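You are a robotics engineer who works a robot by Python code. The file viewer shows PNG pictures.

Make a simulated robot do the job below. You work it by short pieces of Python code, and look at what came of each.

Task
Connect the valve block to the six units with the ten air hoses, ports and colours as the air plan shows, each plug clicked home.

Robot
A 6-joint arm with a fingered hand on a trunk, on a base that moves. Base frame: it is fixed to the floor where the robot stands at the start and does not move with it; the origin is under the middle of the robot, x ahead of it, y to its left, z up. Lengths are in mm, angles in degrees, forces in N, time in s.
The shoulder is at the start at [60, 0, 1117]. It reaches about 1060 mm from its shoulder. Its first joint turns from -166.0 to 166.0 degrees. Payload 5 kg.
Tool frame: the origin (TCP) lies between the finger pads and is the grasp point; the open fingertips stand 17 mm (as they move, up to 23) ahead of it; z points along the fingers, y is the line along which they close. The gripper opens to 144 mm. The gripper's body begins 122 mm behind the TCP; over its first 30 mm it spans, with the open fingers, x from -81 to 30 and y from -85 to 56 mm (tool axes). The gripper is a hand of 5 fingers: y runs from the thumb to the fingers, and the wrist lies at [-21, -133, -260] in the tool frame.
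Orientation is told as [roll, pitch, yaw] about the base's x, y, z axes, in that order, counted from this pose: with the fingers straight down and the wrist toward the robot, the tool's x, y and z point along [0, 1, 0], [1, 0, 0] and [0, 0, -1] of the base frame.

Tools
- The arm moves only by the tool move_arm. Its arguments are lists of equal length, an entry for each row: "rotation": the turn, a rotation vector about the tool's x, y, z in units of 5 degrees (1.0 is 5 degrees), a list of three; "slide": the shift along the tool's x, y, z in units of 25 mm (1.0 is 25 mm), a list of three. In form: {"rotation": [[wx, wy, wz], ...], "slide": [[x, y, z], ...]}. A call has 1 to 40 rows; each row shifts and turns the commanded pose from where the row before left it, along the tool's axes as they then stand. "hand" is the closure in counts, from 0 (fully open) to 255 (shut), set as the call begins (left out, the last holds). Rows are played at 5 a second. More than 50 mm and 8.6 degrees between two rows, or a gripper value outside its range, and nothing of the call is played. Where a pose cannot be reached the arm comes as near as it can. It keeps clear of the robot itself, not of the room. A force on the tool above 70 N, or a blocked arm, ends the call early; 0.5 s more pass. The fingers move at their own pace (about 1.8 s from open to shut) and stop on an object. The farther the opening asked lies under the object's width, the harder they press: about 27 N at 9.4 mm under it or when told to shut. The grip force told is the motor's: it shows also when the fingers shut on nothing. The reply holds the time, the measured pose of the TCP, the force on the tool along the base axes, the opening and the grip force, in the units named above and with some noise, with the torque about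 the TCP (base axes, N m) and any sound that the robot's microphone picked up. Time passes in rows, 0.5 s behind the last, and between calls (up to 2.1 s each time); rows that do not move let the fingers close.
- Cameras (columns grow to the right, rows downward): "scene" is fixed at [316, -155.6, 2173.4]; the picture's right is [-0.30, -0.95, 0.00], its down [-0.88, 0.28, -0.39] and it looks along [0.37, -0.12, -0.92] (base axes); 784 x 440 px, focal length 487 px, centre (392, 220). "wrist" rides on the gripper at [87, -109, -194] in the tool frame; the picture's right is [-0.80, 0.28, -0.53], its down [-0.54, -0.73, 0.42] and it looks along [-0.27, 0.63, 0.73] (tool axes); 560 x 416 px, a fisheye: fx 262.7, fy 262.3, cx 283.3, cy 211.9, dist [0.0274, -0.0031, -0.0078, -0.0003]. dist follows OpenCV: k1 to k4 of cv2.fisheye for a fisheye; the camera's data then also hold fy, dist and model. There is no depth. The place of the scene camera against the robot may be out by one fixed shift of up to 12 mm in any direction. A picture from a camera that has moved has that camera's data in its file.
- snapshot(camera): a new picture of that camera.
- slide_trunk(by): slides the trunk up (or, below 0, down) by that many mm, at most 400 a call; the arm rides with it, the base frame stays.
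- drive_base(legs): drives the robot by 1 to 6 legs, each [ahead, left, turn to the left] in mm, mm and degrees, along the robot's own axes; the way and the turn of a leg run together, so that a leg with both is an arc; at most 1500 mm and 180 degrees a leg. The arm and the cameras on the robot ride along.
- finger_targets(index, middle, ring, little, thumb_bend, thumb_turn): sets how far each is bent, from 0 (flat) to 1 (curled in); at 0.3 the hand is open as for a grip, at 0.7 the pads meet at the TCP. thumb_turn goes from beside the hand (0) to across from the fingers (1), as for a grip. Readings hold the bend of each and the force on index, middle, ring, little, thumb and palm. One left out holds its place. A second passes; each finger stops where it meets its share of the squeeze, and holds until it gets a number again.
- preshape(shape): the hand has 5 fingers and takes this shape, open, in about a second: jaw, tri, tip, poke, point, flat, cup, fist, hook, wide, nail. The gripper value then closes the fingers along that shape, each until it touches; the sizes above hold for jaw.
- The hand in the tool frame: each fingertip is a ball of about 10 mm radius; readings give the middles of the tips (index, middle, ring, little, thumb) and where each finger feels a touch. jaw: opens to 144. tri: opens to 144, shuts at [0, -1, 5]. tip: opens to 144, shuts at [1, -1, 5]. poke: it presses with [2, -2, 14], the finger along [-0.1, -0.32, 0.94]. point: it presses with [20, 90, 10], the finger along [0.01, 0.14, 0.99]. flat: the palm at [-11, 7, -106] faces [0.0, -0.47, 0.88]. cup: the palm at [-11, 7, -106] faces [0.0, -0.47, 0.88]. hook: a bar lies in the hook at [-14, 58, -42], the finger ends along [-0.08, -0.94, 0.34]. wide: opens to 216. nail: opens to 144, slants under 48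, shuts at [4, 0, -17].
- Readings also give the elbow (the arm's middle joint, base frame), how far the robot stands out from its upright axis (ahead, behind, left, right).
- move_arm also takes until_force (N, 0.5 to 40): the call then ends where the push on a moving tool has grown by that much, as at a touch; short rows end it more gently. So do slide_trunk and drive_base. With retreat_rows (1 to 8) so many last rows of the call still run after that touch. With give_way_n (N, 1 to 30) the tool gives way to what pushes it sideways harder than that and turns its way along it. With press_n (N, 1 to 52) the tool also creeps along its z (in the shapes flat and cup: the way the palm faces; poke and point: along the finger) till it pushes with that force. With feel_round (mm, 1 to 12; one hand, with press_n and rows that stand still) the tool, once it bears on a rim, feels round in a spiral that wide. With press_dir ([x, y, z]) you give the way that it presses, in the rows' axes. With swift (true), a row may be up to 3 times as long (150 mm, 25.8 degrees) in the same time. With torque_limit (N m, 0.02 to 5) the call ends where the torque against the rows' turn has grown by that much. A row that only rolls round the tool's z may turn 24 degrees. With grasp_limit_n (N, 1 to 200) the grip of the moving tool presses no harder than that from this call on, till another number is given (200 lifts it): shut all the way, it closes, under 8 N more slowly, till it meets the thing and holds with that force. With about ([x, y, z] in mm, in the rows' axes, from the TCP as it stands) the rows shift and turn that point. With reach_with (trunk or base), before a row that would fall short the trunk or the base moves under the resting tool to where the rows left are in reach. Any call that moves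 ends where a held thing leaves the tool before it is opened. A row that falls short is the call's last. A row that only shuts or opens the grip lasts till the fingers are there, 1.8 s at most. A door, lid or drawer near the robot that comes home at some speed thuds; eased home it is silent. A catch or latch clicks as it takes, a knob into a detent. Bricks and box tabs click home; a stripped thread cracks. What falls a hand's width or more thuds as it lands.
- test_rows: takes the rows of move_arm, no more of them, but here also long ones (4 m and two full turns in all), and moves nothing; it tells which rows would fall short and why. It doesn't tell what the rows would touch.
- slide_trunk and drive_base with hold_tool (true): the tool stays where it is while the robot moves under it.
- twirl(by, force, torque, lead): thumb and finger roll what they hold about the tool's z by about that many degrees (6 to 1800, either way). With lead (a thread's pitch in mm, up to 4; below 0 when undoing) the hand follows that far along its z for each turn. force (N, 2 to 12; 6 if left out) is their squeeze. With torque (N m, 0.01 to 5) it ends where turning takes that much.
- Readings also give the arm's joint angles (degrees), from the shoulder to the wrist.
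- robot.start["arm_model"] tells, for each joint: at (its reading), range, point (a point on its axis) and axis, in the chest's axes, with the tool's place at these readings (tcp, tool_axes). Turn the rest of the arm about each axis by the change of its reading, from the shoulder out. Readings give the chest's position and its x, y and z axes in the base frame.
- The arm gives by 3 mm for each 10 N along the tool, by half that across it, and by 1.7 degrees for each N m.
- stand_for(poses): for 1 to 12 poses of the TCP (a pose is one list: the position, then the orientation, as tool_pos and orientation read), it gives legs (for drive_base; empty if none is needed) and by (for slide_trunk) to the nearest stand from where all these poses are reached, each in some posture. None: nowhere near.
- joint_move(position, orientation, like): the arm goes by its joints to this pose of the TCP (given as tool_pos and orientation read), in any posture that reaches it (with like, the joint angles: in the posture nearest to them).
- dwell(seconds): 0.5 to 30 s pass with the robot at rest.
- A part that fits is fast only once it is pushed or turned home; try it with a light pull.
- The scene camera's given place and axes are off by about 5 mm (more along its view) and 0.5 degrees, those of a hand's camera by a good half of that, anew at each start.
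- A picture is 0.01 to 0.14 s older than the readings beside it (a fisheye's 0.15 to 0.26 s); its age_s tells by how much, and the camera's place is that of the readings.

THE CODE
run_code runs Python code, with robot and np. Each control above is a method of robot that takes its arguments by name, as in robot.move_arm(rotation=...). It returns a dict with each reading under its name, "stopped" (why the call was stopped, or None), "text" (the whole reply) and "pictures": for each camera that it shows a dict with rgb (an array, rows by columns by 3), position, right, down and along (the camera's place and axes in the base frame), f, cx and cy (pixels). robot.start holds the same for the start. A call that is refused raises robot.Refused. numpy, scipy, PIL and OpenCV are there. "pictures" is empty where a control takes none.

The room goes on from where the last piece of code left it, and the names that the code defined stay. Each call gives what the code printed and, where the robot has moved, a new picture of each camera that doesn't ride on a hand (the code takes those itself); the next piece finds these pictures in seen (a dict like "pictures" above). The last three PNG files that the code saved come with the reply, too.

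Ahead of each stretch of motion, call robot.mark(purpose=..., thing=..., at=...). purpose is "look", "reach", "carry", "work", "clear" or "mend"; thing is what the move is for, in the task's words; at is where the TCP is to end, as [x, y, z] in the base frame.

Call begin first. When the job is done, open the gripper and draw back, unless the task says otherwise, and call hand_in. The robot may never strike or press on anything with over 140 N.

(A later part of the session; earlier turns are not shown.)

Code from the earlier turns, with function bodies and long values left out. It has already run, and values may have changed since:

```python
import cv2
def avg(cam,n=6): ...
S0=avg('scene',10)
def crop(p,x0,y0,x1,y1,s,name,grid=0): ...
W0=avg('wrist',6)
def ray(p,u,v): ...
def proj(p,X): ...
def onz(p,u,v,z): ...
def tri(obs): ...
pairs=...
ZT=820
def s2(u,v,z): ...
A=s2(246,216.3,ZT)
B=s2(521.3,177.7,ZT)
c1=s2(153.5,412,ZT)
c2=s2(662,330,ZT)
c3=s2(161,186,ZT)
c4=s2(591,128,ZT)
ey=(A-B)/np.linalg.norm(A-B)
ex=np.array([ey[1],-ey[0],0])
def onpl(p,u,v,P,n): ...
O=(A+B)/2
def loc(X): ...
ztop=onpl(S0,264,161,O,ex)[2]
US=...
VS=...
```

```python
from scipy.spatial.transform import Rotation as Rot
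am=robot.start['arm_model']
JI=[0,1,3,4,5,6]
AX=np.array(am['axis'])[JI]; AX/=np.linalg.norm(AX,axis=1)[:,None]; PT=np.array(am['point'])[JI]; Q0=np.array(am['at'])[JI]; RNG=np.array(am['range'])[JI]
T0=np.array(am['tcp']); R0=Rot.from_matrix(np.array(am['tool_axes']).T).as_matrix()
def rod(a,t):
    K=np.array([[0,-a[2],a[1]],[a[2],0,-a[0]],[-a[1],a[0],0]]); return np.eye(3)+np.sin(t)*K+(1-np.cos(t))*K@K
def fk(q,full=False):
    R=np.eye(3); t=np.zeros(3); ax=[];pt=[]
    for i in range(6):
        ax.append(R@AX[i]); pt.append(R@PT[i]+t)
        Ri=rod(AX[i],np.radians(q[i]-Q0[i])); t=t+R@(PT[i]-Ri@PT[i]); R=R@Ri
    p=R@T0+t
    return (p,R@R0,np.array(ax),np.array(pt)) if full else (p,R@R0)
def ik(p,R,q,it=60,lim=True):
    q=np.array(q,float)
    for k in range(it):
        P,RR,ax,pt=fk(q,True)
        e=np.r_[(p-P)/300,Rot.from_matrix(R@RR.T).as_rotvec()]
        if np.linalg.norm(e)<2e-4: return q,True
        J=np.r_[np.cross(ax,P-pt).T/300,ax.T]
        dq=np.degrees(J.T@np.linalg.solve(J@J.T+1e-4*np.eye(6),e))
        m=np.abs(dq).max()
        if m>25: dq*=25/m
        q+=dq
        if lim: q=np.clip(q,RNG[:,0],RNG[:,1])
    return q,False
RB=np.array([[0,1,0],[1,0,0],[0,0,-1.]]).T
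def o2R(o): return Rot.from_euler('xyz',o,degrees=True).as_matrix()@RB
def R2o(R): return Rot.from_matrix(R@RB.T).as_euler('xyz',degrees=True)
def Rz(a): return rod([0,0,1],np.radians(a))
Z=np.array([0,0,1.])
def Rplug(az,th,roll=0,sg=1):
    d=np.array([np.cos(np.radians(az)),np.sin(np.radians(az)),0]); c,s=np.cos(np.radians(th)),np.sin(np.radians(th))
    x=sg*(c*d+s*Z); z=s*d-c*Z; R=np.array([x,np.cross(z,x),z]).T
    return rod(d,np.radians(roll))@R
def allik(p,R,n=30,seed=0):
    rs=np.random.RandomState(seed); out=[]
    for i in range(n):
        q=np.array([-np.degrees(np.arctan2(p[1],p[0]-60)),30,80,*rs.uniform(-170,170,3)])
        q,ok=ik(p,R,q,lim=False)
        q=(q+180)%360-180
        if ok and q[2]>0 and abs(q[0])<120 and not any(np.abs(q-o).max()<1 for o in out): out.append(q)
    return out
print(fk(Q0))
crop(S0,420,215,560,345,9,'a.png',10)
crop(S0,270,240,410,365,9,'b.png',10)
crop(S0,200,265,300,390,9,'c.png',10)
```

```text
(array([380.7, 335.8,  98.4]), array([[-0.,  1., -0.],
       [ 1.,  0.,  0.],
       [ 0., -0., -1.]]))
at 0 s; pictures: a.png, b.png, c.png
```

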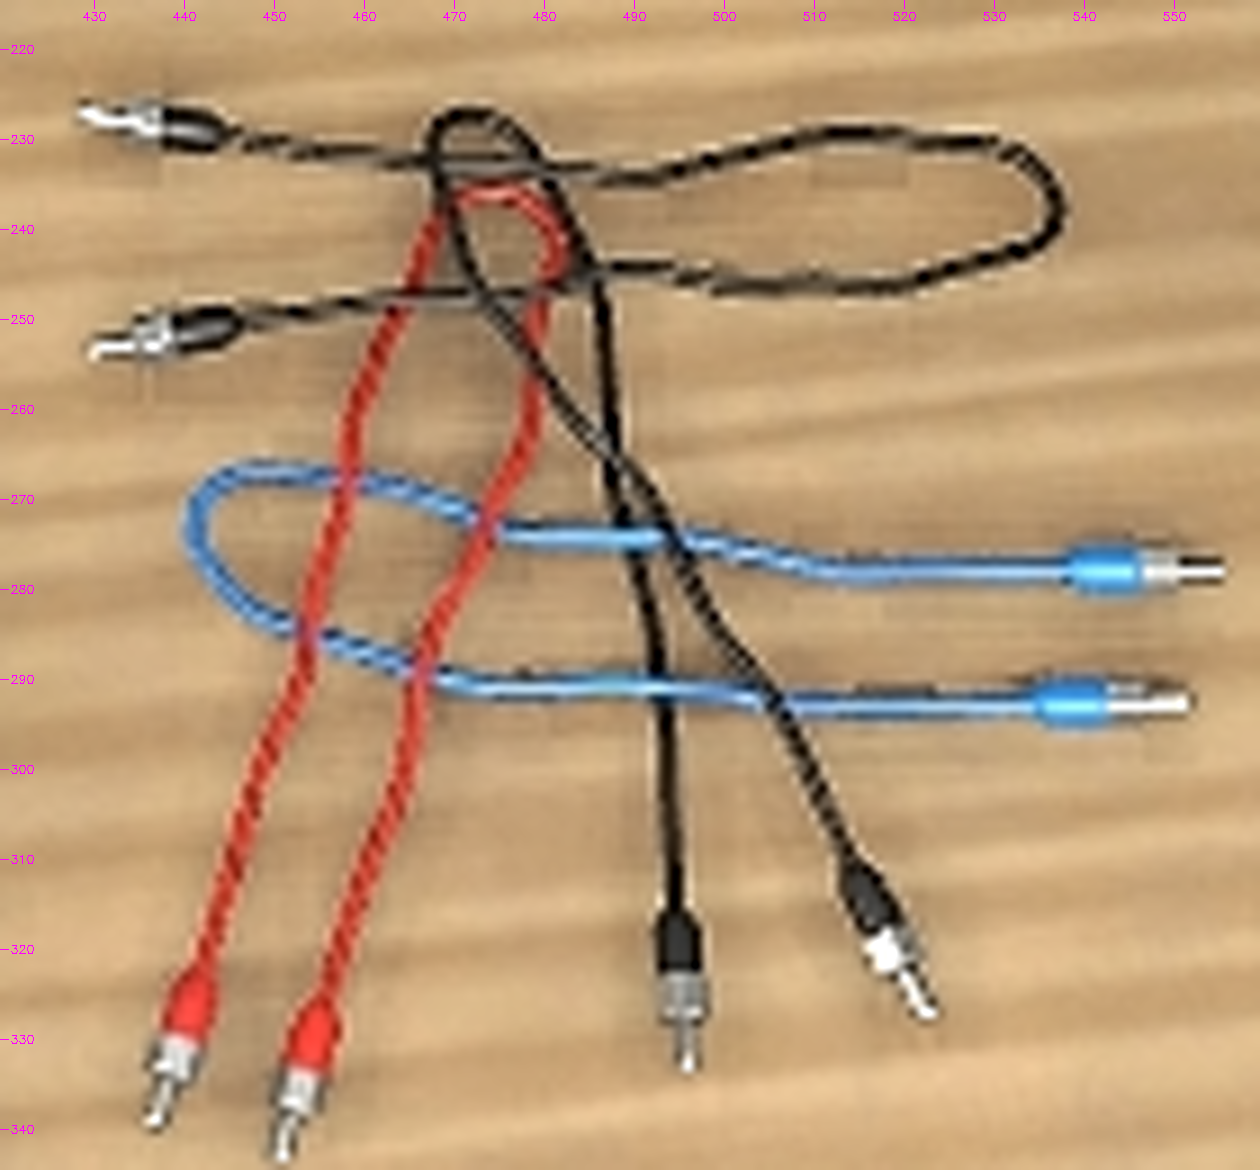

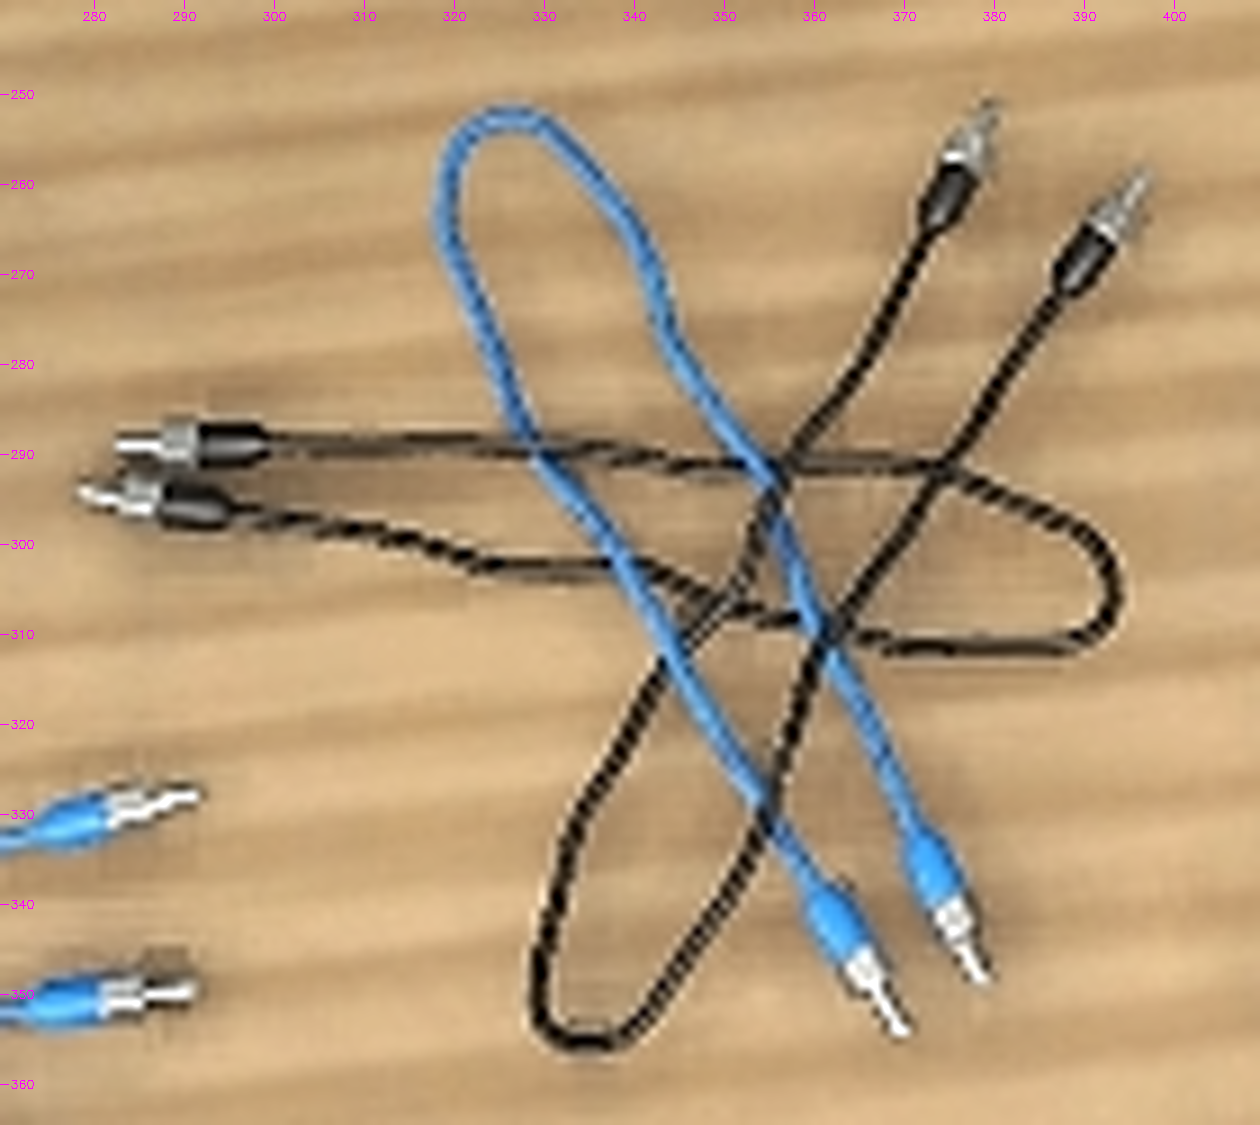

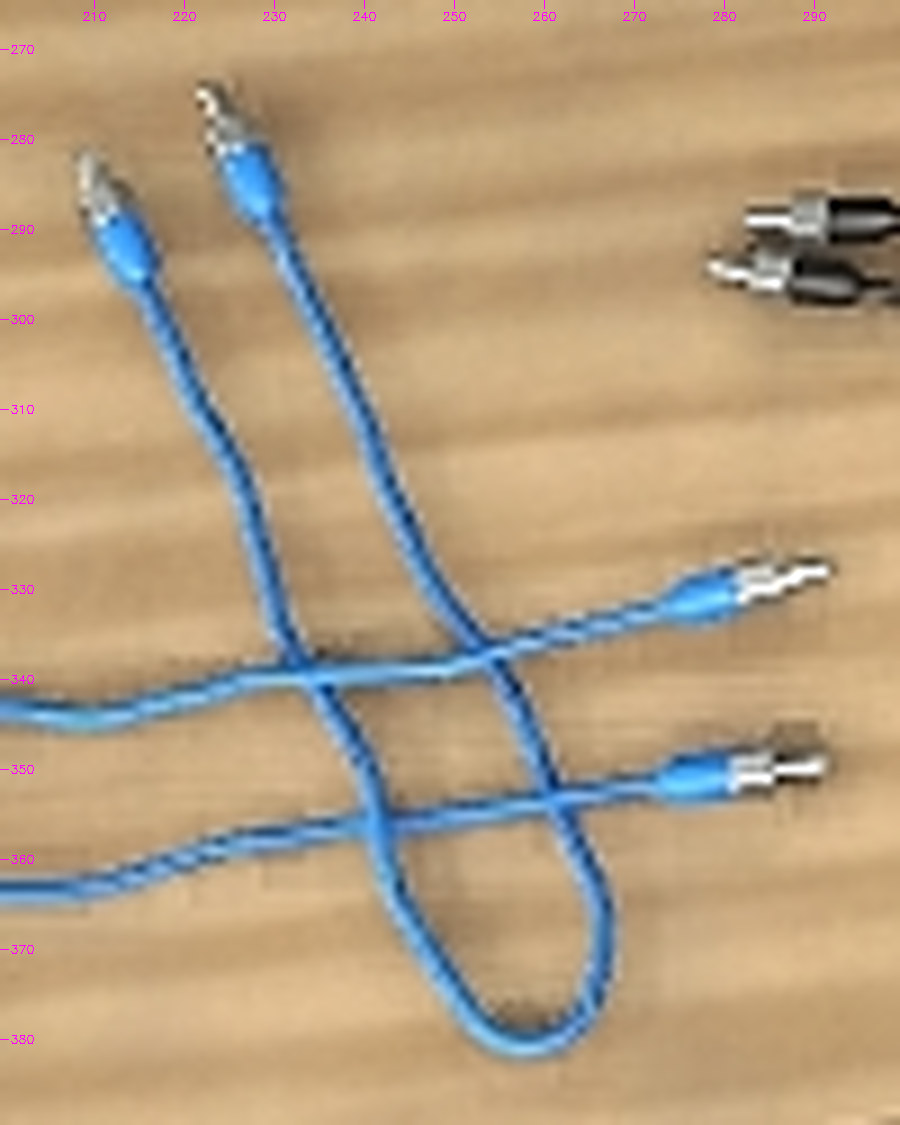

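```python
PL={'A1a':((291.7,327.8),(273.5,332)),'A1b':((291.3,349.3),(272.5,351.7)),'A2a':((208.5,281.3),(215.5,296)),'A2b':((222,274),(229.5,289)),
'B1a':((370,354.7),(360,338.3)),'B1b':((379,348.7),(371,331.8)),'B2a':((380.3,250.7),(373,265.3)),'B2b':((397.3,258.3),(387.5,272.3)),'B3a':((282.5,289),(299.5,289)),'B3b':((278.3,294),(295.5,296.5)),
'C1a':((428.3,227),(444.7,229.7)),'C1b':((429.5,253.7),(446.3,250.3)),'C2a':((496,333.7),(494.7,315.3)),'C2b':((523.3,328),(513.7,310)),'Ra':((436.3,340),(441.7,322)),'Rb':((450.7,343.7),(455.7,325.5)),
'C4a':((555.5,278),(537.5,278)),'C4b':((551.7,292.5),(534,292.7)),'Ya':((567.3,324.8),(570.8,306.5)),'Yb':((581.5,329.5),(585.3,312))}
PP={}
for k,(t,b) in PL.items():
    T=s2(*t,ZT+7);Bk=s2(*b,ZT+7); d=T-Bk; L=np.linalg.norm(d); d/=L
    PP[k]=(T-d*35,np.degrees(np.arctan2(d[1],d[0])))
    print(k,PP[k][0].round(),loc(PP[k][0]).round(),'az',round(PP[k][1]),'len',round(L,1))
def plen(pts): 
    P=np.array([s2(*p,ZT+3) for p in pts]); return np.linalg.norm(np.diff(P,axis=0),axis=1).sum()
print('yellow',plen([(570.8,306.5),(577,265),(583,252),(587,228),(594,224),(601,229),(600,252),(593,275),(585.3,312)]))
print('A2',plen([(215.5,296),(226,317),(232,338),(240,350),(243,363),(252,378),(258,381),(265,376),(266,365),(253,337),(243,321),(229.5,289)]))
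print('C1',plen([(444.7,229.7),(490,234),(513,229),(530,231),(537,238),(533,242),(518,246),(487,244),(446,250)]))
print('R',plen([(441.7,322),(453,290),(459,260),(469,237),(476,235),(481,242),(478,264),(467,285),(464,302),(455.7,325.5)]))
print('C4',plen([(537.5,278),(512,278),(476,274),(460,268),(445,267),(441,273),(447,283),(470,290),(534,292.7)]))
AZB=np.degrees(np.arctan2(ex[1],ex[0]))
def bpt(x,y,z): return O+ex*x+ey*y+Z*z
def tochest(p,R,stand,h):
    Rs=Rz(stand[2]); return Rs.T@(p-np.array([stand[0],stand[1],h])),Rs.T@R
stand=(*bpt(-860,0,0)[:2],AZB); print(stand)
for nm,p,az in [('L-187',bpt(-80,-187,93),AZB),('L190',bpt(-80,190,93),AZB),('U366',bpt(-80,366,250),AZB),('U-366',bpt(-80,-366,250),AZB)]+[(k,*v) for k,v in PP.items() if k[-1]=='a']:
    print(nm,round(az),[q.round().astype(int).tolist() for q in allik(*tochest(p,Rplug(az,35),stand,1117),n=14)])
```

```text
A1a [639.  65. 827.] [-361.  351.    7.] az -95 len 50.2
A1b [586.  78. 827.] [-414.  356.    7.] az -101 len 50.5
A2a [803. 217. 827.] [-222.  527.    7.] az 14 len 50.0
A2b [812. 177. 827.] [-206.  488.    7.] az 14 len 51.8
B1a [ 535. -145.  827.] [-430.  127.    7.] az -165 len 51.6
B1b [ 544. -177.  827.] [-417.   98.    7.] az -171 len 50.4
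B2a [ 750. -244.  827.] [-203.   63.    7.] az -43 len 49.2
B2b [ 716. -281.  827.] [-230.   21.    7.] az -52 len 50.9
B3a [740.  -4. 827.] [-250.  299.    7.] az 72 len 48.2
B3b [724.  13. 827.] [-268.  313.    7.] az 64 len 49.6
C1a [ 787. -458.  827.] [-133. -142.    7.] az 62 len 49.3
C1b [ 719. -437.  827.] [-203. -132.    7.] az 84 len 50.6
C2a [ 483. -509.  827.] [-425. -240.    7.] az 162 len 50.4
C2b [ 476. -572.  827.] [-422. -303.    7.] az -174 len 54.2
Ra [ 512. -358.  827.] [-420.  -86.    7.] az 143 len 51.6
Rb [ 491. -391.  827.] [-436. -123.    7.] az 144 len 51.6
C4a [ 555. -687.  827.] [-327. -405.    7.] az -108 len 51.4
C4b [ 519. -659.  827.] [-367. -383.    7.] az -107 len 50.1
Ya [ 441. -715.  827.] [-435. -450.    7.] az 144 len 53.6
Yb [ 417. -747.  827.] [-454. -486.    7.] az 142 len 51.4
yellow 567.5169670603605
A2 568.0512372190225
C1 565.8806229879779
R 579.0968428859774
C4 571.9419059854131
(np.float64(91.00356009884706), np.float64(-204.58278288606303), np.float64(-8.895305540796768))
L-187 -9 [[5, 36, 99, -91, 40, 153], [5, 36, 99, 110, -40, -6]]
L190 -9 [[-30, 48, 79, -78, 74, 145], [-30, 48, 79, 143, -74, 6]]
U366 -9 [[-42, 64, 26, -87, 114, 105], [-42, 64, 26, 169, -114, 1]]
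U-366 -9 [[23, 30, 85, -58, 35, 106], [23, 30, 85, 139, -35, -56]]
A1a -95 []
A2a 14 [[-58, 65, 60, -78, 79, 144], [-58, 65, 60, 147, -79, 8]]
B1a -165 [[-7, 49, 92, -4, 100, -139], [-7, 49, 92, -123, -100, 102]]
B2a -43 [[-27, 50, 89, -72, 86, 165], [-27, 50, 89, 158, -86, 35]]
B3a 72 [[-22, 33, 124, -4, -31, 63], [-22, 33, 124, 161, 31, -133]]
C1a 62 [[28, 45, 99, 85, 38, -90], [28, 45, 99, -75, -38, 109]]
C2a 162 [[38, 58, 74, -20, 116, -151], [38, 58, 74, -123, -116, 106]]
Ra 143 [[31, 45, 100, 10, 90, -130], [31, 45, 100, -117, -90, 103]]
C4a -108 [[22, 63, 65, -71, 108, 157], [22, 63, 65, 179, -108, 46]]
Ya 144 []
at 0 s; pictures: none, as the robot has not moved
```

```python
robot.mark(purpose='reach',thing='yellow hose plug',at=[441,-715,832])
r=robot.preshape(shape='tip')
print(r['text'])
LAST=r
W1=avg('wrist',3)
crop(W1,0,0,560,416,2,'a.png')
```

```text
clock: 0.9
tool_pos: [381.0, 339.8, 1216.5]
orientation: [-0.1, 0.0, -0.1]
force: [-0.2, 0.4, 0.0]
wrist_torque: [-0.01, -0.02, -0.03]
grip_width: 139.8
gripper_force: 0.0
shape: tip
bend: [0.32, 0.9, 0.94, 0.93, 0.31, 0.97]
finger forces: [0.1, 0.1, 0.0, 0.0, 0.1, 0.1]
fingertips: [[-1.0, 76.1, 5.8], [-12.3, -5.7, -60.6], [-36.0, -9.8, -74.9], [-52.4, -12.7, -79.2], [-0.1, -82.6, 2.4]]
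joint angles: [-59.4, -13.5, 0.0, 108.1, -57.0, 80.8, 44.4]
elbow: [36.5, -36.8, 1471.1]
trunk travel left (down, up): [-526.0, 64.0]
robot x, y, heading: [-3.8, 1.0, 0.2]
stands out: [470.0, 319.0, 444.0, 319.0]
chest position: [0.7, 1.2, 1117.4]
chest axes: [[1.0, 0.0, -0.0001], [0.0, 1.0, -0.0011], [0.0001, 0.0011, 1.0]]
at 1 s; pictures: scene, a.png
```

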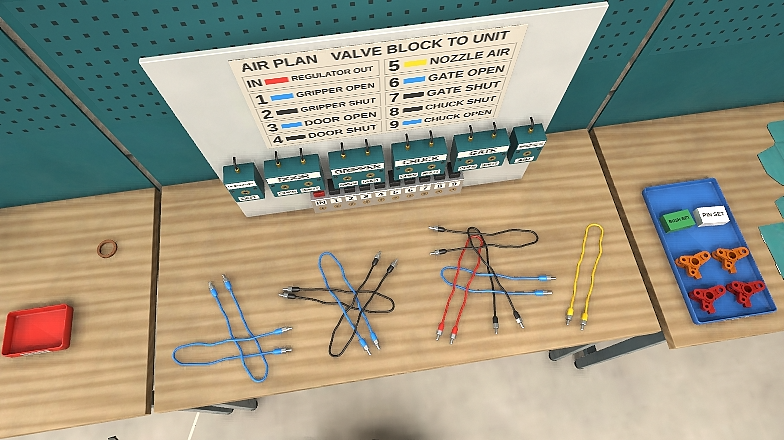

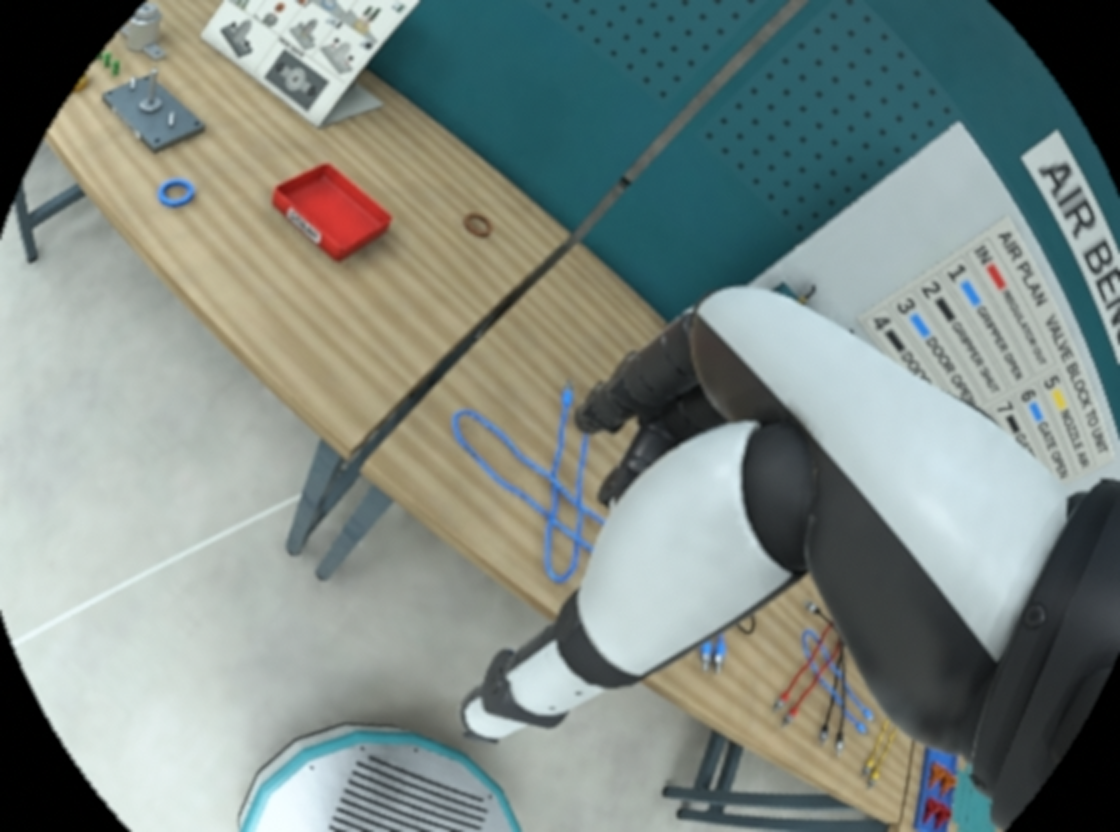

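```python
print(W0['position'],W1['position'])
for i in range(6):
    r=robot.snapshot(camera='wrist'); w=r['pictures']['wrist']; print(w['position'],np.array(w['along'])*100,w['age_s'],list(r.keys()))
g0=cv2.cvtColor(W0['rgb'],cv2.COLOR_RGB2GRAY).astype(np.float32)[20:150,80:260]; g1=cv2.cvtColor(W1['rgb'],cv2.COLOR_RGB2GRAY).astype(np.float32)[20:150,80:260]
print(cv2.phaseCorrelate(g0,g1))
def q6(r): return np.array(r['joint angles'])[JI]
for r in (robot.start,LAST):
    p,R=fk(q6(r)); C=np.array(r['chest axes']).T
    print(C@p+r['chest position'],R2o(C@R),r['tool_pos'],r['orientation'])
```

```text
[ 270.6  426.8 1410.7] [ 271.9  427.6 1409.7]
[ 271.9  427.6 1409.7] [ 62.71 -26.88 -73.1 ] 0.224 ['stopped', 'text', 'taken', 'pictures']
[ 271.9  427.6 1409.7] [ 62.71 -26.88 -73.1 ] 0.224 ['stopped', 'text', 'taken', 'pictures']
[ 271.9  427.6 1409.7] [ 62.71 -26.88 -73.1 ] 0.224 ['stopped', 'text', 'taken', 'pictures']
[ 271.9  427.6 1409.7] [ 62.71 -26.88 -73.1 ] 0.224 ['stopped', 'text', 'taken', 'pictures']
[ 271.9  427.6 1409.7] [ 62.71 -26.88 -73.1 ] 0.224 ['stopped', 'text', 'taken', 'pictures']
[ 271.9  427.6 1409.7] [ 62.71 -26.88 -73.1 ] 0.224 ['stopped', 'text', 'taken', 'pictures']
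((-0.14467167636516365, 0.19435146290696537), 0.9983925592555921)
[ 381.69  336.78 1215.85] [ 0.08  0.03 -0.08] [380.7, 337.8, 1214.0] [0.0, 0.0, -0.1]
[ 381.32  337.87 1216.86] [ 0.03 -0.07 -0.01] [381.0, 339.8, 1216.5] [-0.1, 0.0, -0.1]
at 1 s; pictures: none, as the robot has not moved
```

```python
def best(p,R,stand,h):
    pc,Rc=tochest(p,R,stand,h); out=[]
    a=-np.degrees(np.arctan2(pc[1],pc[0]-60))
    for s in ([-80,60,140],[-100,-70,105],[-70,100,160]):
        q,ok=ik(pc,Rc,[a,45,85,*s],it=40)
        if ok: out.append(q)
    if not out: return None
    return max(out,key=lambda q:min((q-RNG[:,0]).min(),(RNG[:,1]-q).min()))
items=[('L9',bpt(-80,-187,93),AZB),('LIN',bpt(-80,190,93),AZB),('UREG',bpt(-80,366,250),AZB),('UNOZ',bpt(-80,-366,250),AZB)]+[(k,*v) for k,v in PP.items()]
for bx,by in [(-850,-250),(-850,-100),(-850,100),(-850,250),(-780,-200),(-780,0),(-780,200)]:
    stand=(*bpt(bx,by,0)[:2],AZB)
    res={nm:best(p,Rplug(az,35),stand,1117) for nm,p,az in items}
    print(bx,by,'fail:',[k for k,v in res.items() if v is None])
    if by in(-250,250):
        for k,v in res.items():
            if v is not None: print('   ',k,v.round())
```

```text
-850 -250 fail: ['LIN', 'UREG', 'A1a', 'A1b', 'A2a', 'A2b', 'C4a', 'C4b']
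    L9 [-20.  39.  94. 130. -61.   4.]
    UNOZ [ -2.  21.  97. -74.  53. 128.]
    B1a [ -30.   58.   74. -109.  -98.  119.]
    B1b [ -25.   55.   79. -109.  -94.  117.]
    B2a [-45.  74.  43. -78. 122. 144.]
    B2b [-42.  69.  52. -73. 122. 152.]
    B3a [-47.  46.  97.  57. -20.  16.]
    B3b [-52.  47.  96.  81. -29.   7.]
    C1a [  1.  38. 114. -30. -28.  78.]
    C1b [  7.  37. 116. -63. -41.  95.]
    C2a [  16.   43.  104. -119.  -89.  100.]
    C2b [  14.   49.   92. -129. -104.   97.]
    Ra [   4.   36.  118. -102.  -70.   98.]
    Rb [   9.   35.  119. -105.  -71.   97.]
    Ya [  42.   50.   90. -121. -101.  104.]
    Yb [  46.   51.   88. -122. -103.  104.]
-850 -100 fail: ['UREG', 'A1a', 'A1b', 'A2a', 'C4b']
-850 100 fail: ['Ya', 'Yb']
-850 250 fail: ['C2a', 'C2b', 'C4a', 'Ya', 'Yb']
    L9 [ 29.  45.  84. -81.  21. 135.]
    LIN [ -8.  35. 101. 119. -50.   1.]
    UREG [-25.  30.  85. -76.  77. 129.]
    UNOZ [ 42.  56.  42. -25.  41.  58.]
    A1a [ -27.   53.   84. -155. -112.   76.]
    A1b [ -28.   49.   92. -152. -107.   78.]
    A2a [-43.  40. 110. 115. -55.  24.]
    A2b [-38.  39. 113. 109. -52.  24.]
    B1a [  17.   50.   89. -137. -108.   92.]
    B1b [  22.   53.   84. -133. -112.   95.]
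    B2a [ -2.  42. 105. 132. -65.  26.]
    B2b [  2.  43. 104. 137. -69.  28.]
    B3a [ 14.  31. 129. -49. -42.  83.]
    B3b [  9.  28. 136. -28. -42.  73.]
    C1a [  47.   65.   60. -101.  -59.  139.]
    C1b [  50.   71.   49. -103.  -85.  140.]
    Ra [  49.   66.   59. -114. -124.  118.]
    Rb [  52.   70.   51. -111. -131.  121.]
    C4b [ 40.  82.  28. -82. 112. 131.]
-780 -200 fail: ['UREG', 'A1a', 'A1b', 'A2a', 'A2b', 'C4a', 'C4b']
-780 0 fail: ['B2a', 'B2b', 'C4b', 'Yb']
-780 200 fail: ['B3b', 'C2b', 'Ya', 'Yb']
at 1 s; pictures: none, as the robot has not moved
```

```python
for uv in [(551,355),(578,364),(255,404),(231,409)]: print('foot',loc(s2(*uv,25)).round())
print('edge',loc(c1),loc(c2))
for bx,by,h in [(-850,-200,1117),(-850,-200,1170),(-800,-150,1160)]:
    stand=(*bpt(bx,by,0)[:2],0); print(bx,by,h,np.round(stand))
    for nm,p,az in [('L5',bpt(-80,-19,93),AZB),('U9',bpt(-80,-51,250),AZB),('UNOZ',bpt(-80,-366,250),AZB)]+[(k,*PP[k]) for k in ['Ya','Yb','C4a','C4b','C2b','C1a','B1b']]:
        print('  ',nm,round(az),[q.round().astype(int).tolist() for q in allik(*tochest(p,Rplug(az,35),stand,h),n=12)])
```

```text
foot [-473. -635. -795.]
foot [-527. -739. -795.]
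foot [-476.  627. -795.]
foot [-480.  726. -795.]
edge [-517.81  686.27    0.  ] [-519.24 -690.36    0.  ]
-850 -200 1117 [  70. -404.    0.]
   L5 -9 [[-20, 45, 83, -79, 72, 147], [-20, 45, 83, 141, -72, 6]]
   U9 -9 [[-18, 31, 82, -76, 79, 129], [-18, 31, 82, 149, -79, -6]]
   UNOZ -9 [[13, 21, 97, -72, 48, 125], [13, 22, 97, 133, -48, -30]]
   Ya 144 [[55, 55, 79, -10, 109, -142], [55, 55, 79, -120, -109, 108]]
   Yb 142 [[59, 57, 76, -12, 111, -144], [59, 57, 76, -120, -111, 109]]
   C4a -108 [[15, 54, 81, -60, 107, 172], [15, 54, 81, -172, -107, 60]]
   C4b -107 [[13, 49, 92, -56, 101, 178], [13, 49, 92, -174, -101, 60]]
   C2b -174 [[28, 51, 88, -20, 108, -153], [28, 51, 88, -132, -108, 96]]
   C1a 62 [[17, 39, 113, 123, 30, -110], [17, 39, 113, -42, -30, 86]]
   B1b -171 [[-11, 52, 85, 11, 95, -124], [-11, 52, 85, -112, -95, 113]]
-850 -200 1170 [  70. -404.    0.]
   L5 -9 [[-20, 50, 83, -80, 69, 152], [-20, 50, 83, 137, -69, 10]]
   U9 -9 [[-18, 35, 85, -77, 75, 136], [-18, 35, 85, 145, -75, -2]]
   UNOZ -9 [[13, 25, 100, -78, 44, 135], [13, 25, 100, 125, -44, -22]]
   Ya 144 [[55, 61, 77, -7, 104, -141], [55, 61, 77, -122, -104, 104]]
   Yb 142 [[59, 63, 73, -10, 107, -143], [59, 63, 73, -122, -107, 105]]
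   C4a -108 [[15, 60, 79, -58, 103, 175], [15, 60, 79, -174, -103, 59]]
   C4b -107 [[13, 55, 90, -54, 96, -179], [13, 55, 90, -176, -96, 60]]
   C2b -174 [[28, 57, 86, -18, 103, -151], [28, 57, 86, -134, -103, 93]]
   C1a 62 [[17, 46, 110, 129, 34, -118], [17, 46, 110, -34, -34, 79]]
   B1b -171 [[-11, 58, 82, 13, 91, -125], [-11, 59, 82, -113, -91, 109]]
-800 -150 1160 [ 127. -362.    0.]
   L5 -9 [[-19, 41, 99, -84, 64, 160], [-19, 41, 99, 131, -64, 15]]
   U9 -9 [[-16, 24, 100, -78, 70, 140], [-16, 24, 100, 141, -70, -1]]
   UNOZ -9 [[19, 18, 108, -79, 38, 136], [19, 18, 108, 121, -38, -24]]
   Ya 144 [[61, 61, 76, -14, 108, -147], [61, 61, 76, -125, -108, 103]]
   Yb 142 [[65, 63, 71, -17, 112, -149], [65, 63, 71, -124, -112, 104]]
   C4a -108 [[21, 54, 90, -58, 95, 178], [21, 54, 90, 179, -95, 55]]
   C4b -107 [[19, 49, 100, -56, 89, -176], [19, 49, 100, 176, -89, 56]]
   C2b -174 [[35, 53, 93, -22, 100, -154], [35, 53, 93, -140, -100, 87]]
   C1a 62 [[24, 41, 118, 121, 39, -121], [24, 41, 118, -39, -39, 79]]
   B1b -171 [[-8, 50, 98, 14, 85, -129], [-8, 50, 98, -116, -85, 100]]
at 1 s; pictures: none, as the robot has not moved
```

```python
robot.mark(purpose='reach',thing='yellow hose plug',at=[441,-715,832])
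r=robot.drive_base(legs=[[70,-410,0]])
print(r['text']); LAST=r
W2=robot.snapshot(camera='wrist')['pictures']['wrist']
print(W2['position'])
crop(W2,0,0,560,416,2,'a.png')
```

```text
clock: 3.6
tool_pos: [451.4, -78.0, 1215.1]
orientation: [-0.1, 0.0, -0.1]
force: [0.0, 0.6, -0.3]
wrist_torque: [-0.04, 0.0, 0.0]
grip_width: 139.8
gripper_force: 0.0
shape: tip
bend: [0.32, 0.93, 0.95, 0.96, 0.32, 0.97]
finger forces: [0.0, 0.0, 0.1, 0.0, 0.1, 0.0]
fingertips: [[-1.0, 76.1, 5.8], [-12.4, -4.7, -65.9], [-35.0, -10.5, -77.9], [-52.1, -11.8, -86.4], [-0.1, -82.6, 2.4]]
joint angles: [-59.2, -13.5, 0.0, 108.3, -56.8, 80.6, 44.4]
elbow: [105.3, -454.0, 1469.6]
trunk travel left (down, up): [-526.0, 64.0]
robot x, y, heading: [72.4, -417.3, -0.3]
stands out: [471.0, 319.0, 444.0, 319.0]
chest position: [68.9, -413.7, 1117.3]
chest axes: [[1.0, -0.0042, -0.0001], [0.0042, 1.0, -0.0014], [0.0001, 0.0014, 1.0]]
[ 341.     9.3 1409. ]
at 4 s; pictures: scene, a.png
```

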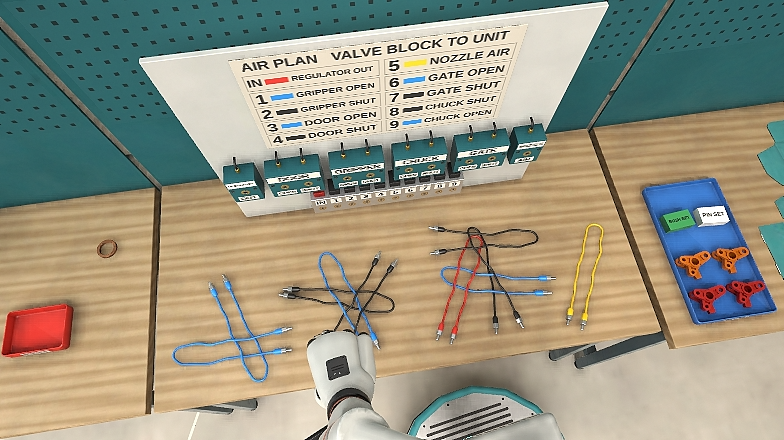

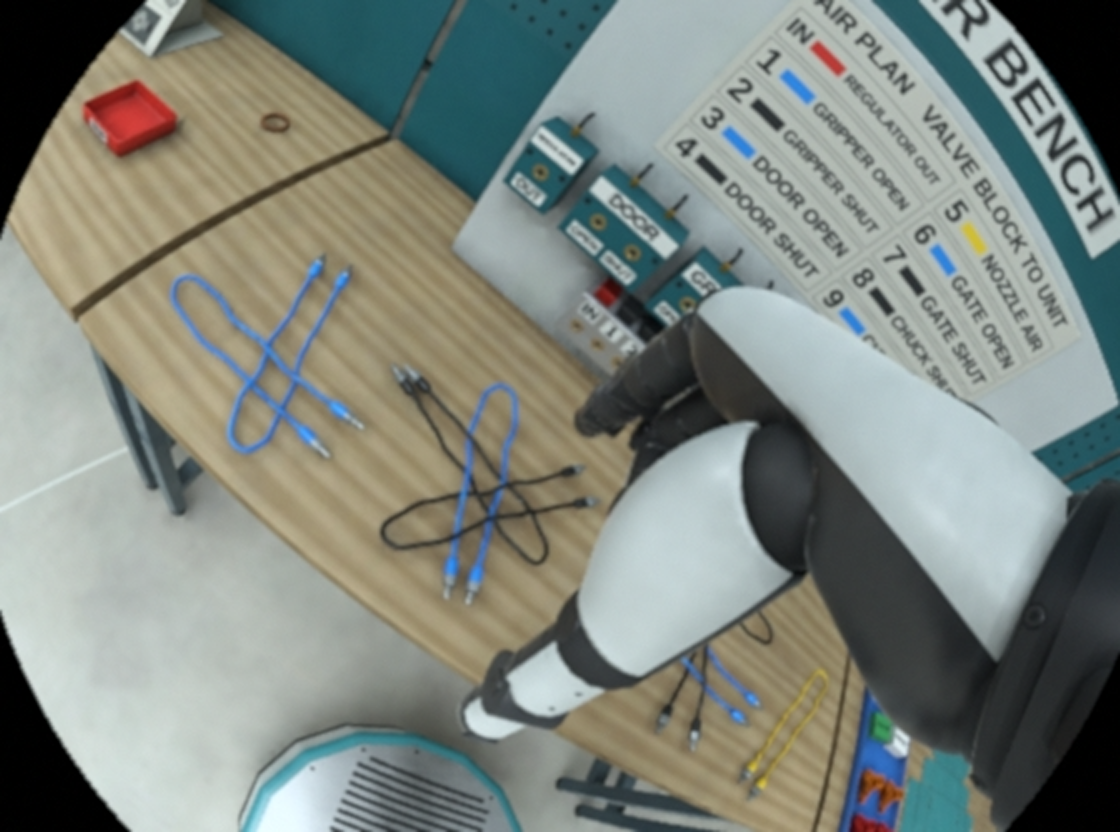

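```python
from scipy.interpolate import CubicSpline, PchipInterpolator
ST={}
def meas(r):
    p=np.array(r['tool_pos'],float); R=o2R(r['orientation'])
    return p,R
def chest(r=None):
    r=r or LAST
    return np.array(r['chest position'],float),Rot.from_matrix(np.array(r['chest axes']).T).as_matrix()
def fkw(q):
    c,C=chest(); p,R=fk(q); return C@p+c,C@R
def ikw(p,R,q,**k):
    c,C=chest(); return ik(C.T@(p-c),C.T@R,q,**k)
def allikw(p,R,n=14):
    c,C=chest(); return allik(C.T@(p-c),C.T@R,n)
def margin(q): return min((q-RNG[:,0]).min(),(RNG[:,1]-q).min())
def ikpos(p,q):
    c,C=chest(); pc=C.T@(p-c); q=np.array(q,float)
    for k in range(30):
        P,RR,ax,pt=fk(q,True); e=pc-P
        if np.linalg.norm(e)<.02: return q
        J=np.cross(ax,P-pt).T[:,:3]; dq=np.degrees(J.T@np.linalg.solve(J@J.T+100*np.eye(3),e)); q[:3]+=np.clip(dq,-15,15)
    raise ValueError('ikpos')
def rows_of(poses,start=None):
    p,R=start or (ST['p'],ST['R']); rot=[];sl=[]
    for P,RR in poses:
        sl.append((R.T@(P-p)/25).round(5).tolist()); rot.append((np.degrees(Rot.from_matrix(R.T@RR).as_rotvec())/5).round(5).tolist()); p,R=P,RR
    return rot,sl
def bez(ctrl,n=200):
    from math import comb
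    ctrl=np.array(ctrl,float); m=len(ctrl)-1; t=np.linspace(0,1,n)[:,None]
    return sum(comb(m,i)*t**i*(1-t)**(m-i)*ctrl[i] for i in range(m+1))
def sstep(x): x=np.clip(x,0,1); return x*x*(3-2*x)
def dense_joint(pts,Ra,qa,Rb,qb,s0=0.0,s1=1.0):
    # pts: dense TCP path; orientation held before s0 and after s1 (fractions), wrist joints blended between
    n=len(pts); i0=int(s0*(n-1)); i1=int(s1*(n-1)); Q=[None]*n; q=qa
    for i in range(i0+1):
        q,ok=ikw(pts[i],Ra,q); assert ok,('start',i,q); Q[i]=q
    q=qb
    for i in range(n-1,i1-1,-1):
        q,ok=ikw(pts[i],Rb,q); assert ok,('end',i,q); Q[i]=q
    q=Q[i0].copy()
    for i in range(i0+1,i1):
        u=(i-i0)/(i1-i0); w=.5*u+.5*sstep(u); q=q.copy(); q[3:]=Q[i0][3:]*(1-w)+Q[i1][3:]*w; q=ikpos(pts[i],q); Q[i]=q
    D=[(pts[i],fkw(Q[i])[1] if i0<i<i1 else (Ra if i<=i0 else Rb)) for i in range(n)]
    return D,np.array(Q)
def slerp(Ra,Rb,w): return Ra@Rot.from_rotvec(Rot.from_matrix(Ra.T@Rb).as_rotvec()*w).as_matrix()
def dense_cart(pts,Ra,Rb,q,s0=0.,s1=1.):
    n=len(pts); D=[];Q=[]
    for i in range(n):
        u=np.clip((i/(n-1)-s0)/(s1-s0),0,1); R=slerp(Ra,Rb,.5*u+.5*sstep(u)); q,ok=ikw(pts[i],R,q); assert ok,('cart',i,q); D.append((pts[i],R)); Q.append(q)
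    return D,np.array(Q)
def sample(D,Q,v=42,w=7.5,jv=11,ease=True):
    c=[0]
    for i in range(1,len(D)):
        c.append(c[-1]+max(np.linalg.norm(D[i][0]-D[i-1][0])/v,np.degrees(Rot.from_matrix(D[i-1][1].T@D[i][1]).magnitude())/w,np.abs(Q[i]-Q[i-1]).max()/jv,1e-6))
    c=np.array(c); T=c[-1]
    if ease and T>2.4:
        mid=int(np.ceil(T-2.1)); st=np.array([.35,.7]+[1]*mid+[.7,.35])
    else: st=np.ones(max(1,int(np.ceil(T))))
    ts=np.cumsum(st)/st.sum()*T; out=[]
    for t in ts:
        i=min(max(np.searchsorted(c,t),1),len(c)-1); f=np.clip((t-c[i-1])/(c[i]-c[i-1]),0,1)
        out.append((D[i-1][0]*(1-f)+D[i][0]*f,slerp(D[i-1][1],D[i][1],f)))
    return out
# hand spheres (tool frame): centre, radius
HS=np.array([[87,-109,-194,32],[-21,-133,-260,55],[-21,-91,-204,52],[-21,-50,-160,50],[0,-10,-120,35],[-50,-10,-120,35],[10,35,-85,22],[-62,30,-90,22],[-55,25,-55,13],[-15,25,-40,13],[10,-50,-90,25],[8,45,-40,13],[0,-35,-40,14]],float)
def obst(P):
    # distance of points to bench top, board, units, valve block
    L=np.stack([(P-O)@ex,(P-O)@ey,P[:,2]-ZT],1); ds=[]
    for lo,hi in [((-520,-2000,-40),(200,2000,0)),((0,-425,0),(20,425,690)),((-52,-405,215),(0,405,305)),((-52,-215,60),(0,215,150)),((130,-2000,0),(200,2000,1000))]:
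        ds.append(np.linalg.norm(np.maximum(np.maximum(np.array(lo)-L,L-np.array(hi)),0),axis=1))
    return np.min(ds,0)
def clear(D,Q):
    m=(1e9,); c,C=chest()
    for i in range(0,len(D),3):
        p,R=D[i]; pt=fk(Q[i],True)[3]@C.T+c
        P=np.r_[HS[:,:3]@R.T+p,[pt[2],(pt[2]+pt[4])/2]]; d=obst(P)-np.r_[HS[:,3],60,55]
        if d.min()<m[0]: m=(round(d.min()),i,int(d.argmin()))
    return m
LOG=[];PICS=[]
def brief(r):
    print('t',r['clock'],'stop',r['stopped'],'p',r['tool_pos'],'F',r['force'],'w',r['grip_width'],r['gripper_force'],'q',np.round(q6(r)).astype(int).tolist(),'tr',r['chest position'][2],{k:r[k] for k in r if k not in KNOWN})
KNOWN=set(LAST.keys())
def go(poses,quiet=False,**kw):
    global LAST
    for k in range(0,len(poses),40):
        ch=poses[k:k+40]; rot,sl=rows_of(ch)
        r=robot.move_arm(rotation=rot,slide=sl,**kw); LAST=r; LOG.append(r)
        p,R=meas(r)
        if r['stopped'] or 'press_n' in kw or 'give_way_n' in kw: ST['p'],ST['R']=p,R
        else: ST['p'],ST['R']=np.array(ch[-1][0],float),ch[-1][1]
        ST['q']=q6(r)
        if not quiet:
            brief(r); print('   meas-cmd',p-ch[-1][0],np.degrees(Rot.from_matrix(R@ch[-1][1].T).as_rotvec()))
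        if r['stopped']: break
    return r
ST['p'],ST['R']=meas(LAST); ST['q']=q6(LAST)
pf,Rf=fkw(ST['q']); print(ST['p'],pf)
G=np.array([0,0,5.])
TH=35
def grasp_pose(c,az,h,th=None):
    R=Rplug(az,th or TH); return np.array([c[0],c[1],ZT+10+h])-R@G,R
p1,R1=grasp_pose(PP['Ya'][0],PP['Ya'][1],70)
sols=allikw(p1,R1); print(np.round(sols))
for qb in sols:
    D,Q=dense_joint(bez([ST['p'],(ST['p']+p1)/2+[60,0,60],p1+[0,0,160],p1]),ST['R'],ST['q'],R1,qb,0,.95)
    ps=sample(D,Q); print(len(ps),clear(D,Q),min(margin(q) for q in Q)); print(Q[::25].round())
    rot,sl=rows_of(ps[:40]); print(robot.test_rows(rotation=rot,slide=sl))
```

```text
[ 451.4  -78.  1215.1] [ 451.38  -79.55 1214.86]
[[  54.   47.   82.  -13.  115. -142.]
 [  54.   47.   82. -116. -116.  114.]]
23 (87, 198, 8) 29.128664878182235
[[ -59.  -13.  108.  -57.   81.   44.]
 [ -45.  -17.  114.  -53.   84.   27.]
 [ -27.  -14.  115.  -47.   89.    3.]
 [  -6.   -5.  111.  -41.   95.  -25.]
 [  14.    8.  104.  -34.  101.  -56.]
 [  30.   20.   96.  -27.  107.  -86.]
 [  42.   30.   90.  -21.  112. -113.]
 [  51.   39.   85.  -16.  116. -134.]]
{'stopped': None, 'text': 'every row is in reach\nfingertips at the last pose, as now bent (base frame): [[484.0, -655.0, 898.0], [478.0, -751.0, 950.0], [495.0, -770.0, 947.0], [509.0, -783.0, 944.0], [391.0, -784.0, 900.0]]', 'every row is in reach': '', 'fingertips at the last pose, as now bent (base frame)': [[484.0, -655.0, 898.0], [478.0, -751.0, 950.0], [495.0, -770.0, 947.0], [509.0, -783.0, 944.0], [391.0, -784.0, 900.0]], 'pictures': {}}
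28 (87, 198, 8) -33.777959582709144
[[ -59.  -13.  108.  -57.   81.   44.]
 [ -51.  -34.  133.  -62.   63.   51.]
 [ -33.  -62.  160.  -69.   37.   60.]
 [  -1.  -86.  180.  -78.    7.   71.]
 [  35.  -63.  171.  -88.  -26.   83.]
 [  59.  -23.  147.  -97.  -58.   95.]
 [  63.   12.  118. -105.  -87.  105.]
 [  57.   35.   92. -112. -109.  113.]]
{'stopped': None, 'text': 'would fall short: row 6, 7, 8, 9, 10, 11, 12, 13, 14, 15, 16, 17, 18, 19, 20, 21, 22, 23, 24, 25, 26, 27, 28 (row 6: joint 3 at its end (1 is at the shoulder); short by 22.0 mm and 4.0 degrees; another posture of the arm reaches the last pose; with reach_with the robot looks for a place from which the rows are in reach)\nfingertips at the last pose, as now bent (base frame): [[484.0, -655.0, 898.0], [478.0, -751.0, 949.0], [495.0, -770.0, 946.0], [509.0, -783.0, 944.0], [391.0, -784.0, 900.0]]', 'would fall short': 'row 6, 7, 8, 9, 10, 11, 12, 13, 14, 15, 16, 17, 18, 19, 20, 21, 22, 23, 24, 25, 26, 27, 28 (row 6: joint 3 at its end (1 is at the shoulder); short by 22.0 mm and 4.0 degrees; another posture of the arm reaches the last pose; with reach_with the robot looks for a place from which the rows are in reach)', 'fingertips at the last pose, as now bent (base frame)': [[484.0, -655.0, 898.0], [478.0, -751.0, 949.0], [495.0, -770.0, 946.0], [509.0, -783.0, 944.0], [391.0, -784.0, 900.0]], 'pictures': {}}
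at 4 s; pictures: scene
```

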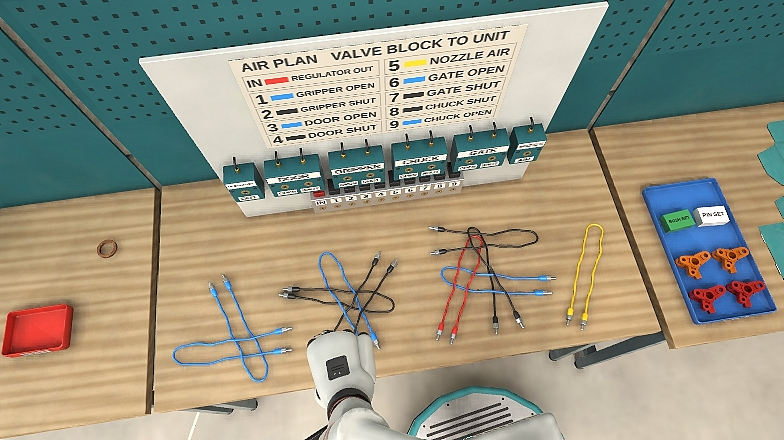

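```python
def wpic():
    w=robot.snapshot(camera='wrist')['pictures']['wrist']; w=dict(w); w['cmd']=(ST['p'].copy(),ST['R'].copy()); w['r']=LAST; PICS.append(w); return w
def spic(): return dict(robot.snapshot(camera='scene')['pictures']['scene'])
p1,R1=grasp_pose(PP['Yb'][0],PP['Yb'][1],65)
qb,ok=ikw(p1,R1,[54,47,82,-13,115,-142]); print(qb,ok)
D,Q=dense_joint(bez([ST['p'],(ST['p']+p1)/2+[60,0,40],p1+[0,0,160],p1]),ST['R'],ST['q'],R1,qb,0,.95)
ps=sample(D,Q); print(len(ps),clear(D,Q))
robot.mark(purpose='reach',thing='yellow hose plug',at=[417,-747,832])
r=go(ps,hand=200); print(r['fingertips'],r['bend'])
W3=wpic(); crop(W3,0,0,560,416,2,'a.png'); crop(W3,200,190,360,350,6,'b.png',10)
```

```text
[  57.72   48.74   79.25  -15.24  117.71 -144.82] True
24 (82, 198, 8)
t 9.3 stop None p [418.3, -751.7, 897.4] F [-0.1, 0.6, 0.3] w 30.7 0.0 q [58, 49, 80, -15, 117, -144] tr 1117.2 {"joints allow a turn about the tool's z of": [230.0, -20.0]}
   meas-cmd [-0.81 -2.54 -1.7 ] [ 0.06  0.08 -0.39]
[[1.3, 25.5, 5.9], [-12.4, -5.1, -66.5], [-35.0, -10.5, -77.9], [-52.1, -11.8, -86.4], [-0.4, -26.7, 4.6]] [0.61, 0.93, 0.95, 0.96, 0.61, 1.0]
at 9 s; pictures: scene, a.png, b.png
```

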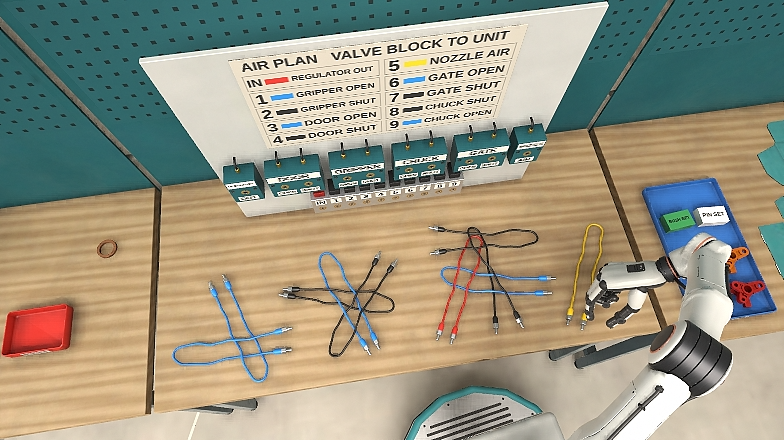

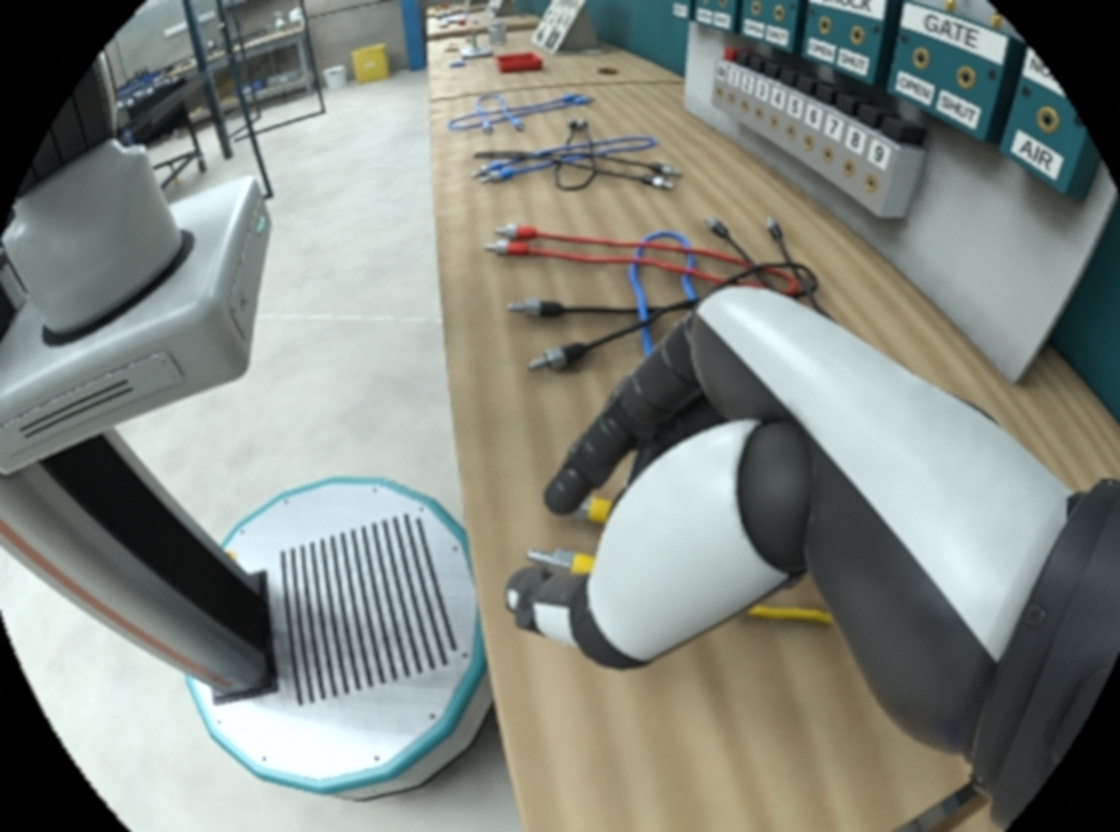

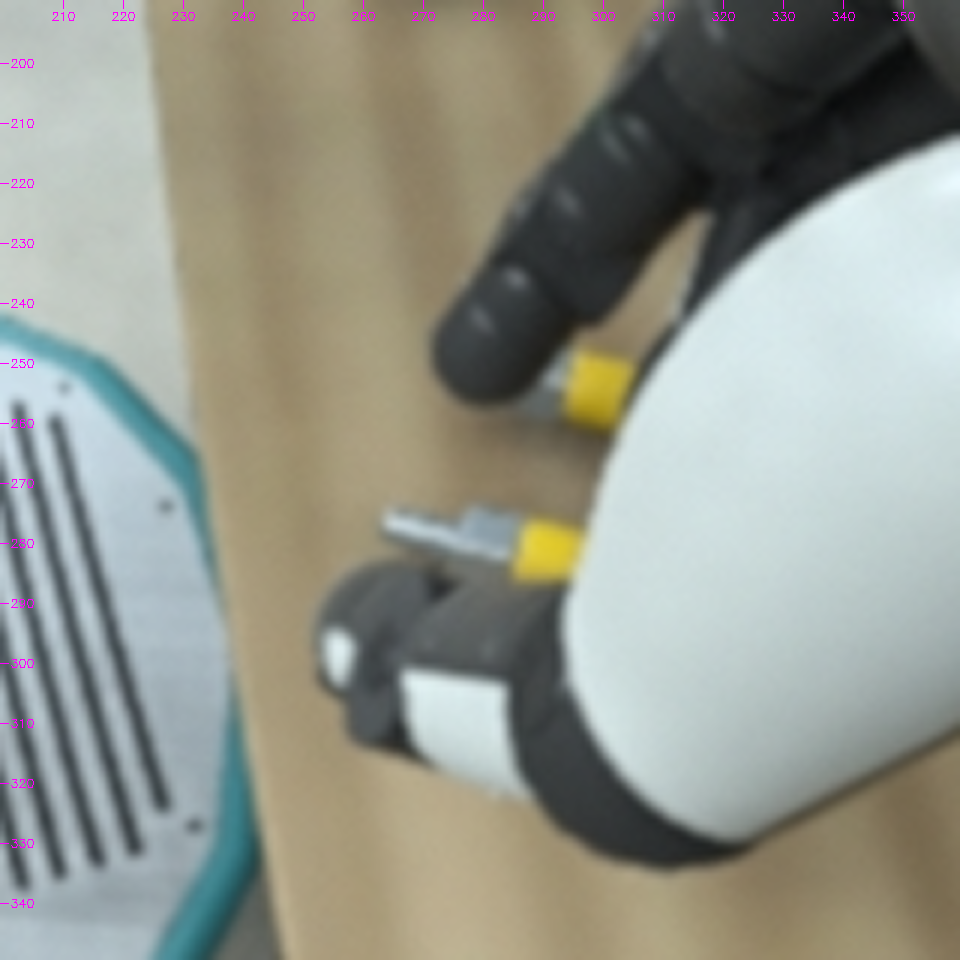

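```python
crop(W3,335,0,560,200,6,'a.png',10)
crop(W3,215,20,415,200,7,'b.png',10)
crop(W2,70,45,370,310,5,'c.png',10)
```

```text
at 9 s; pictures: a.png, b.png, c.png
```

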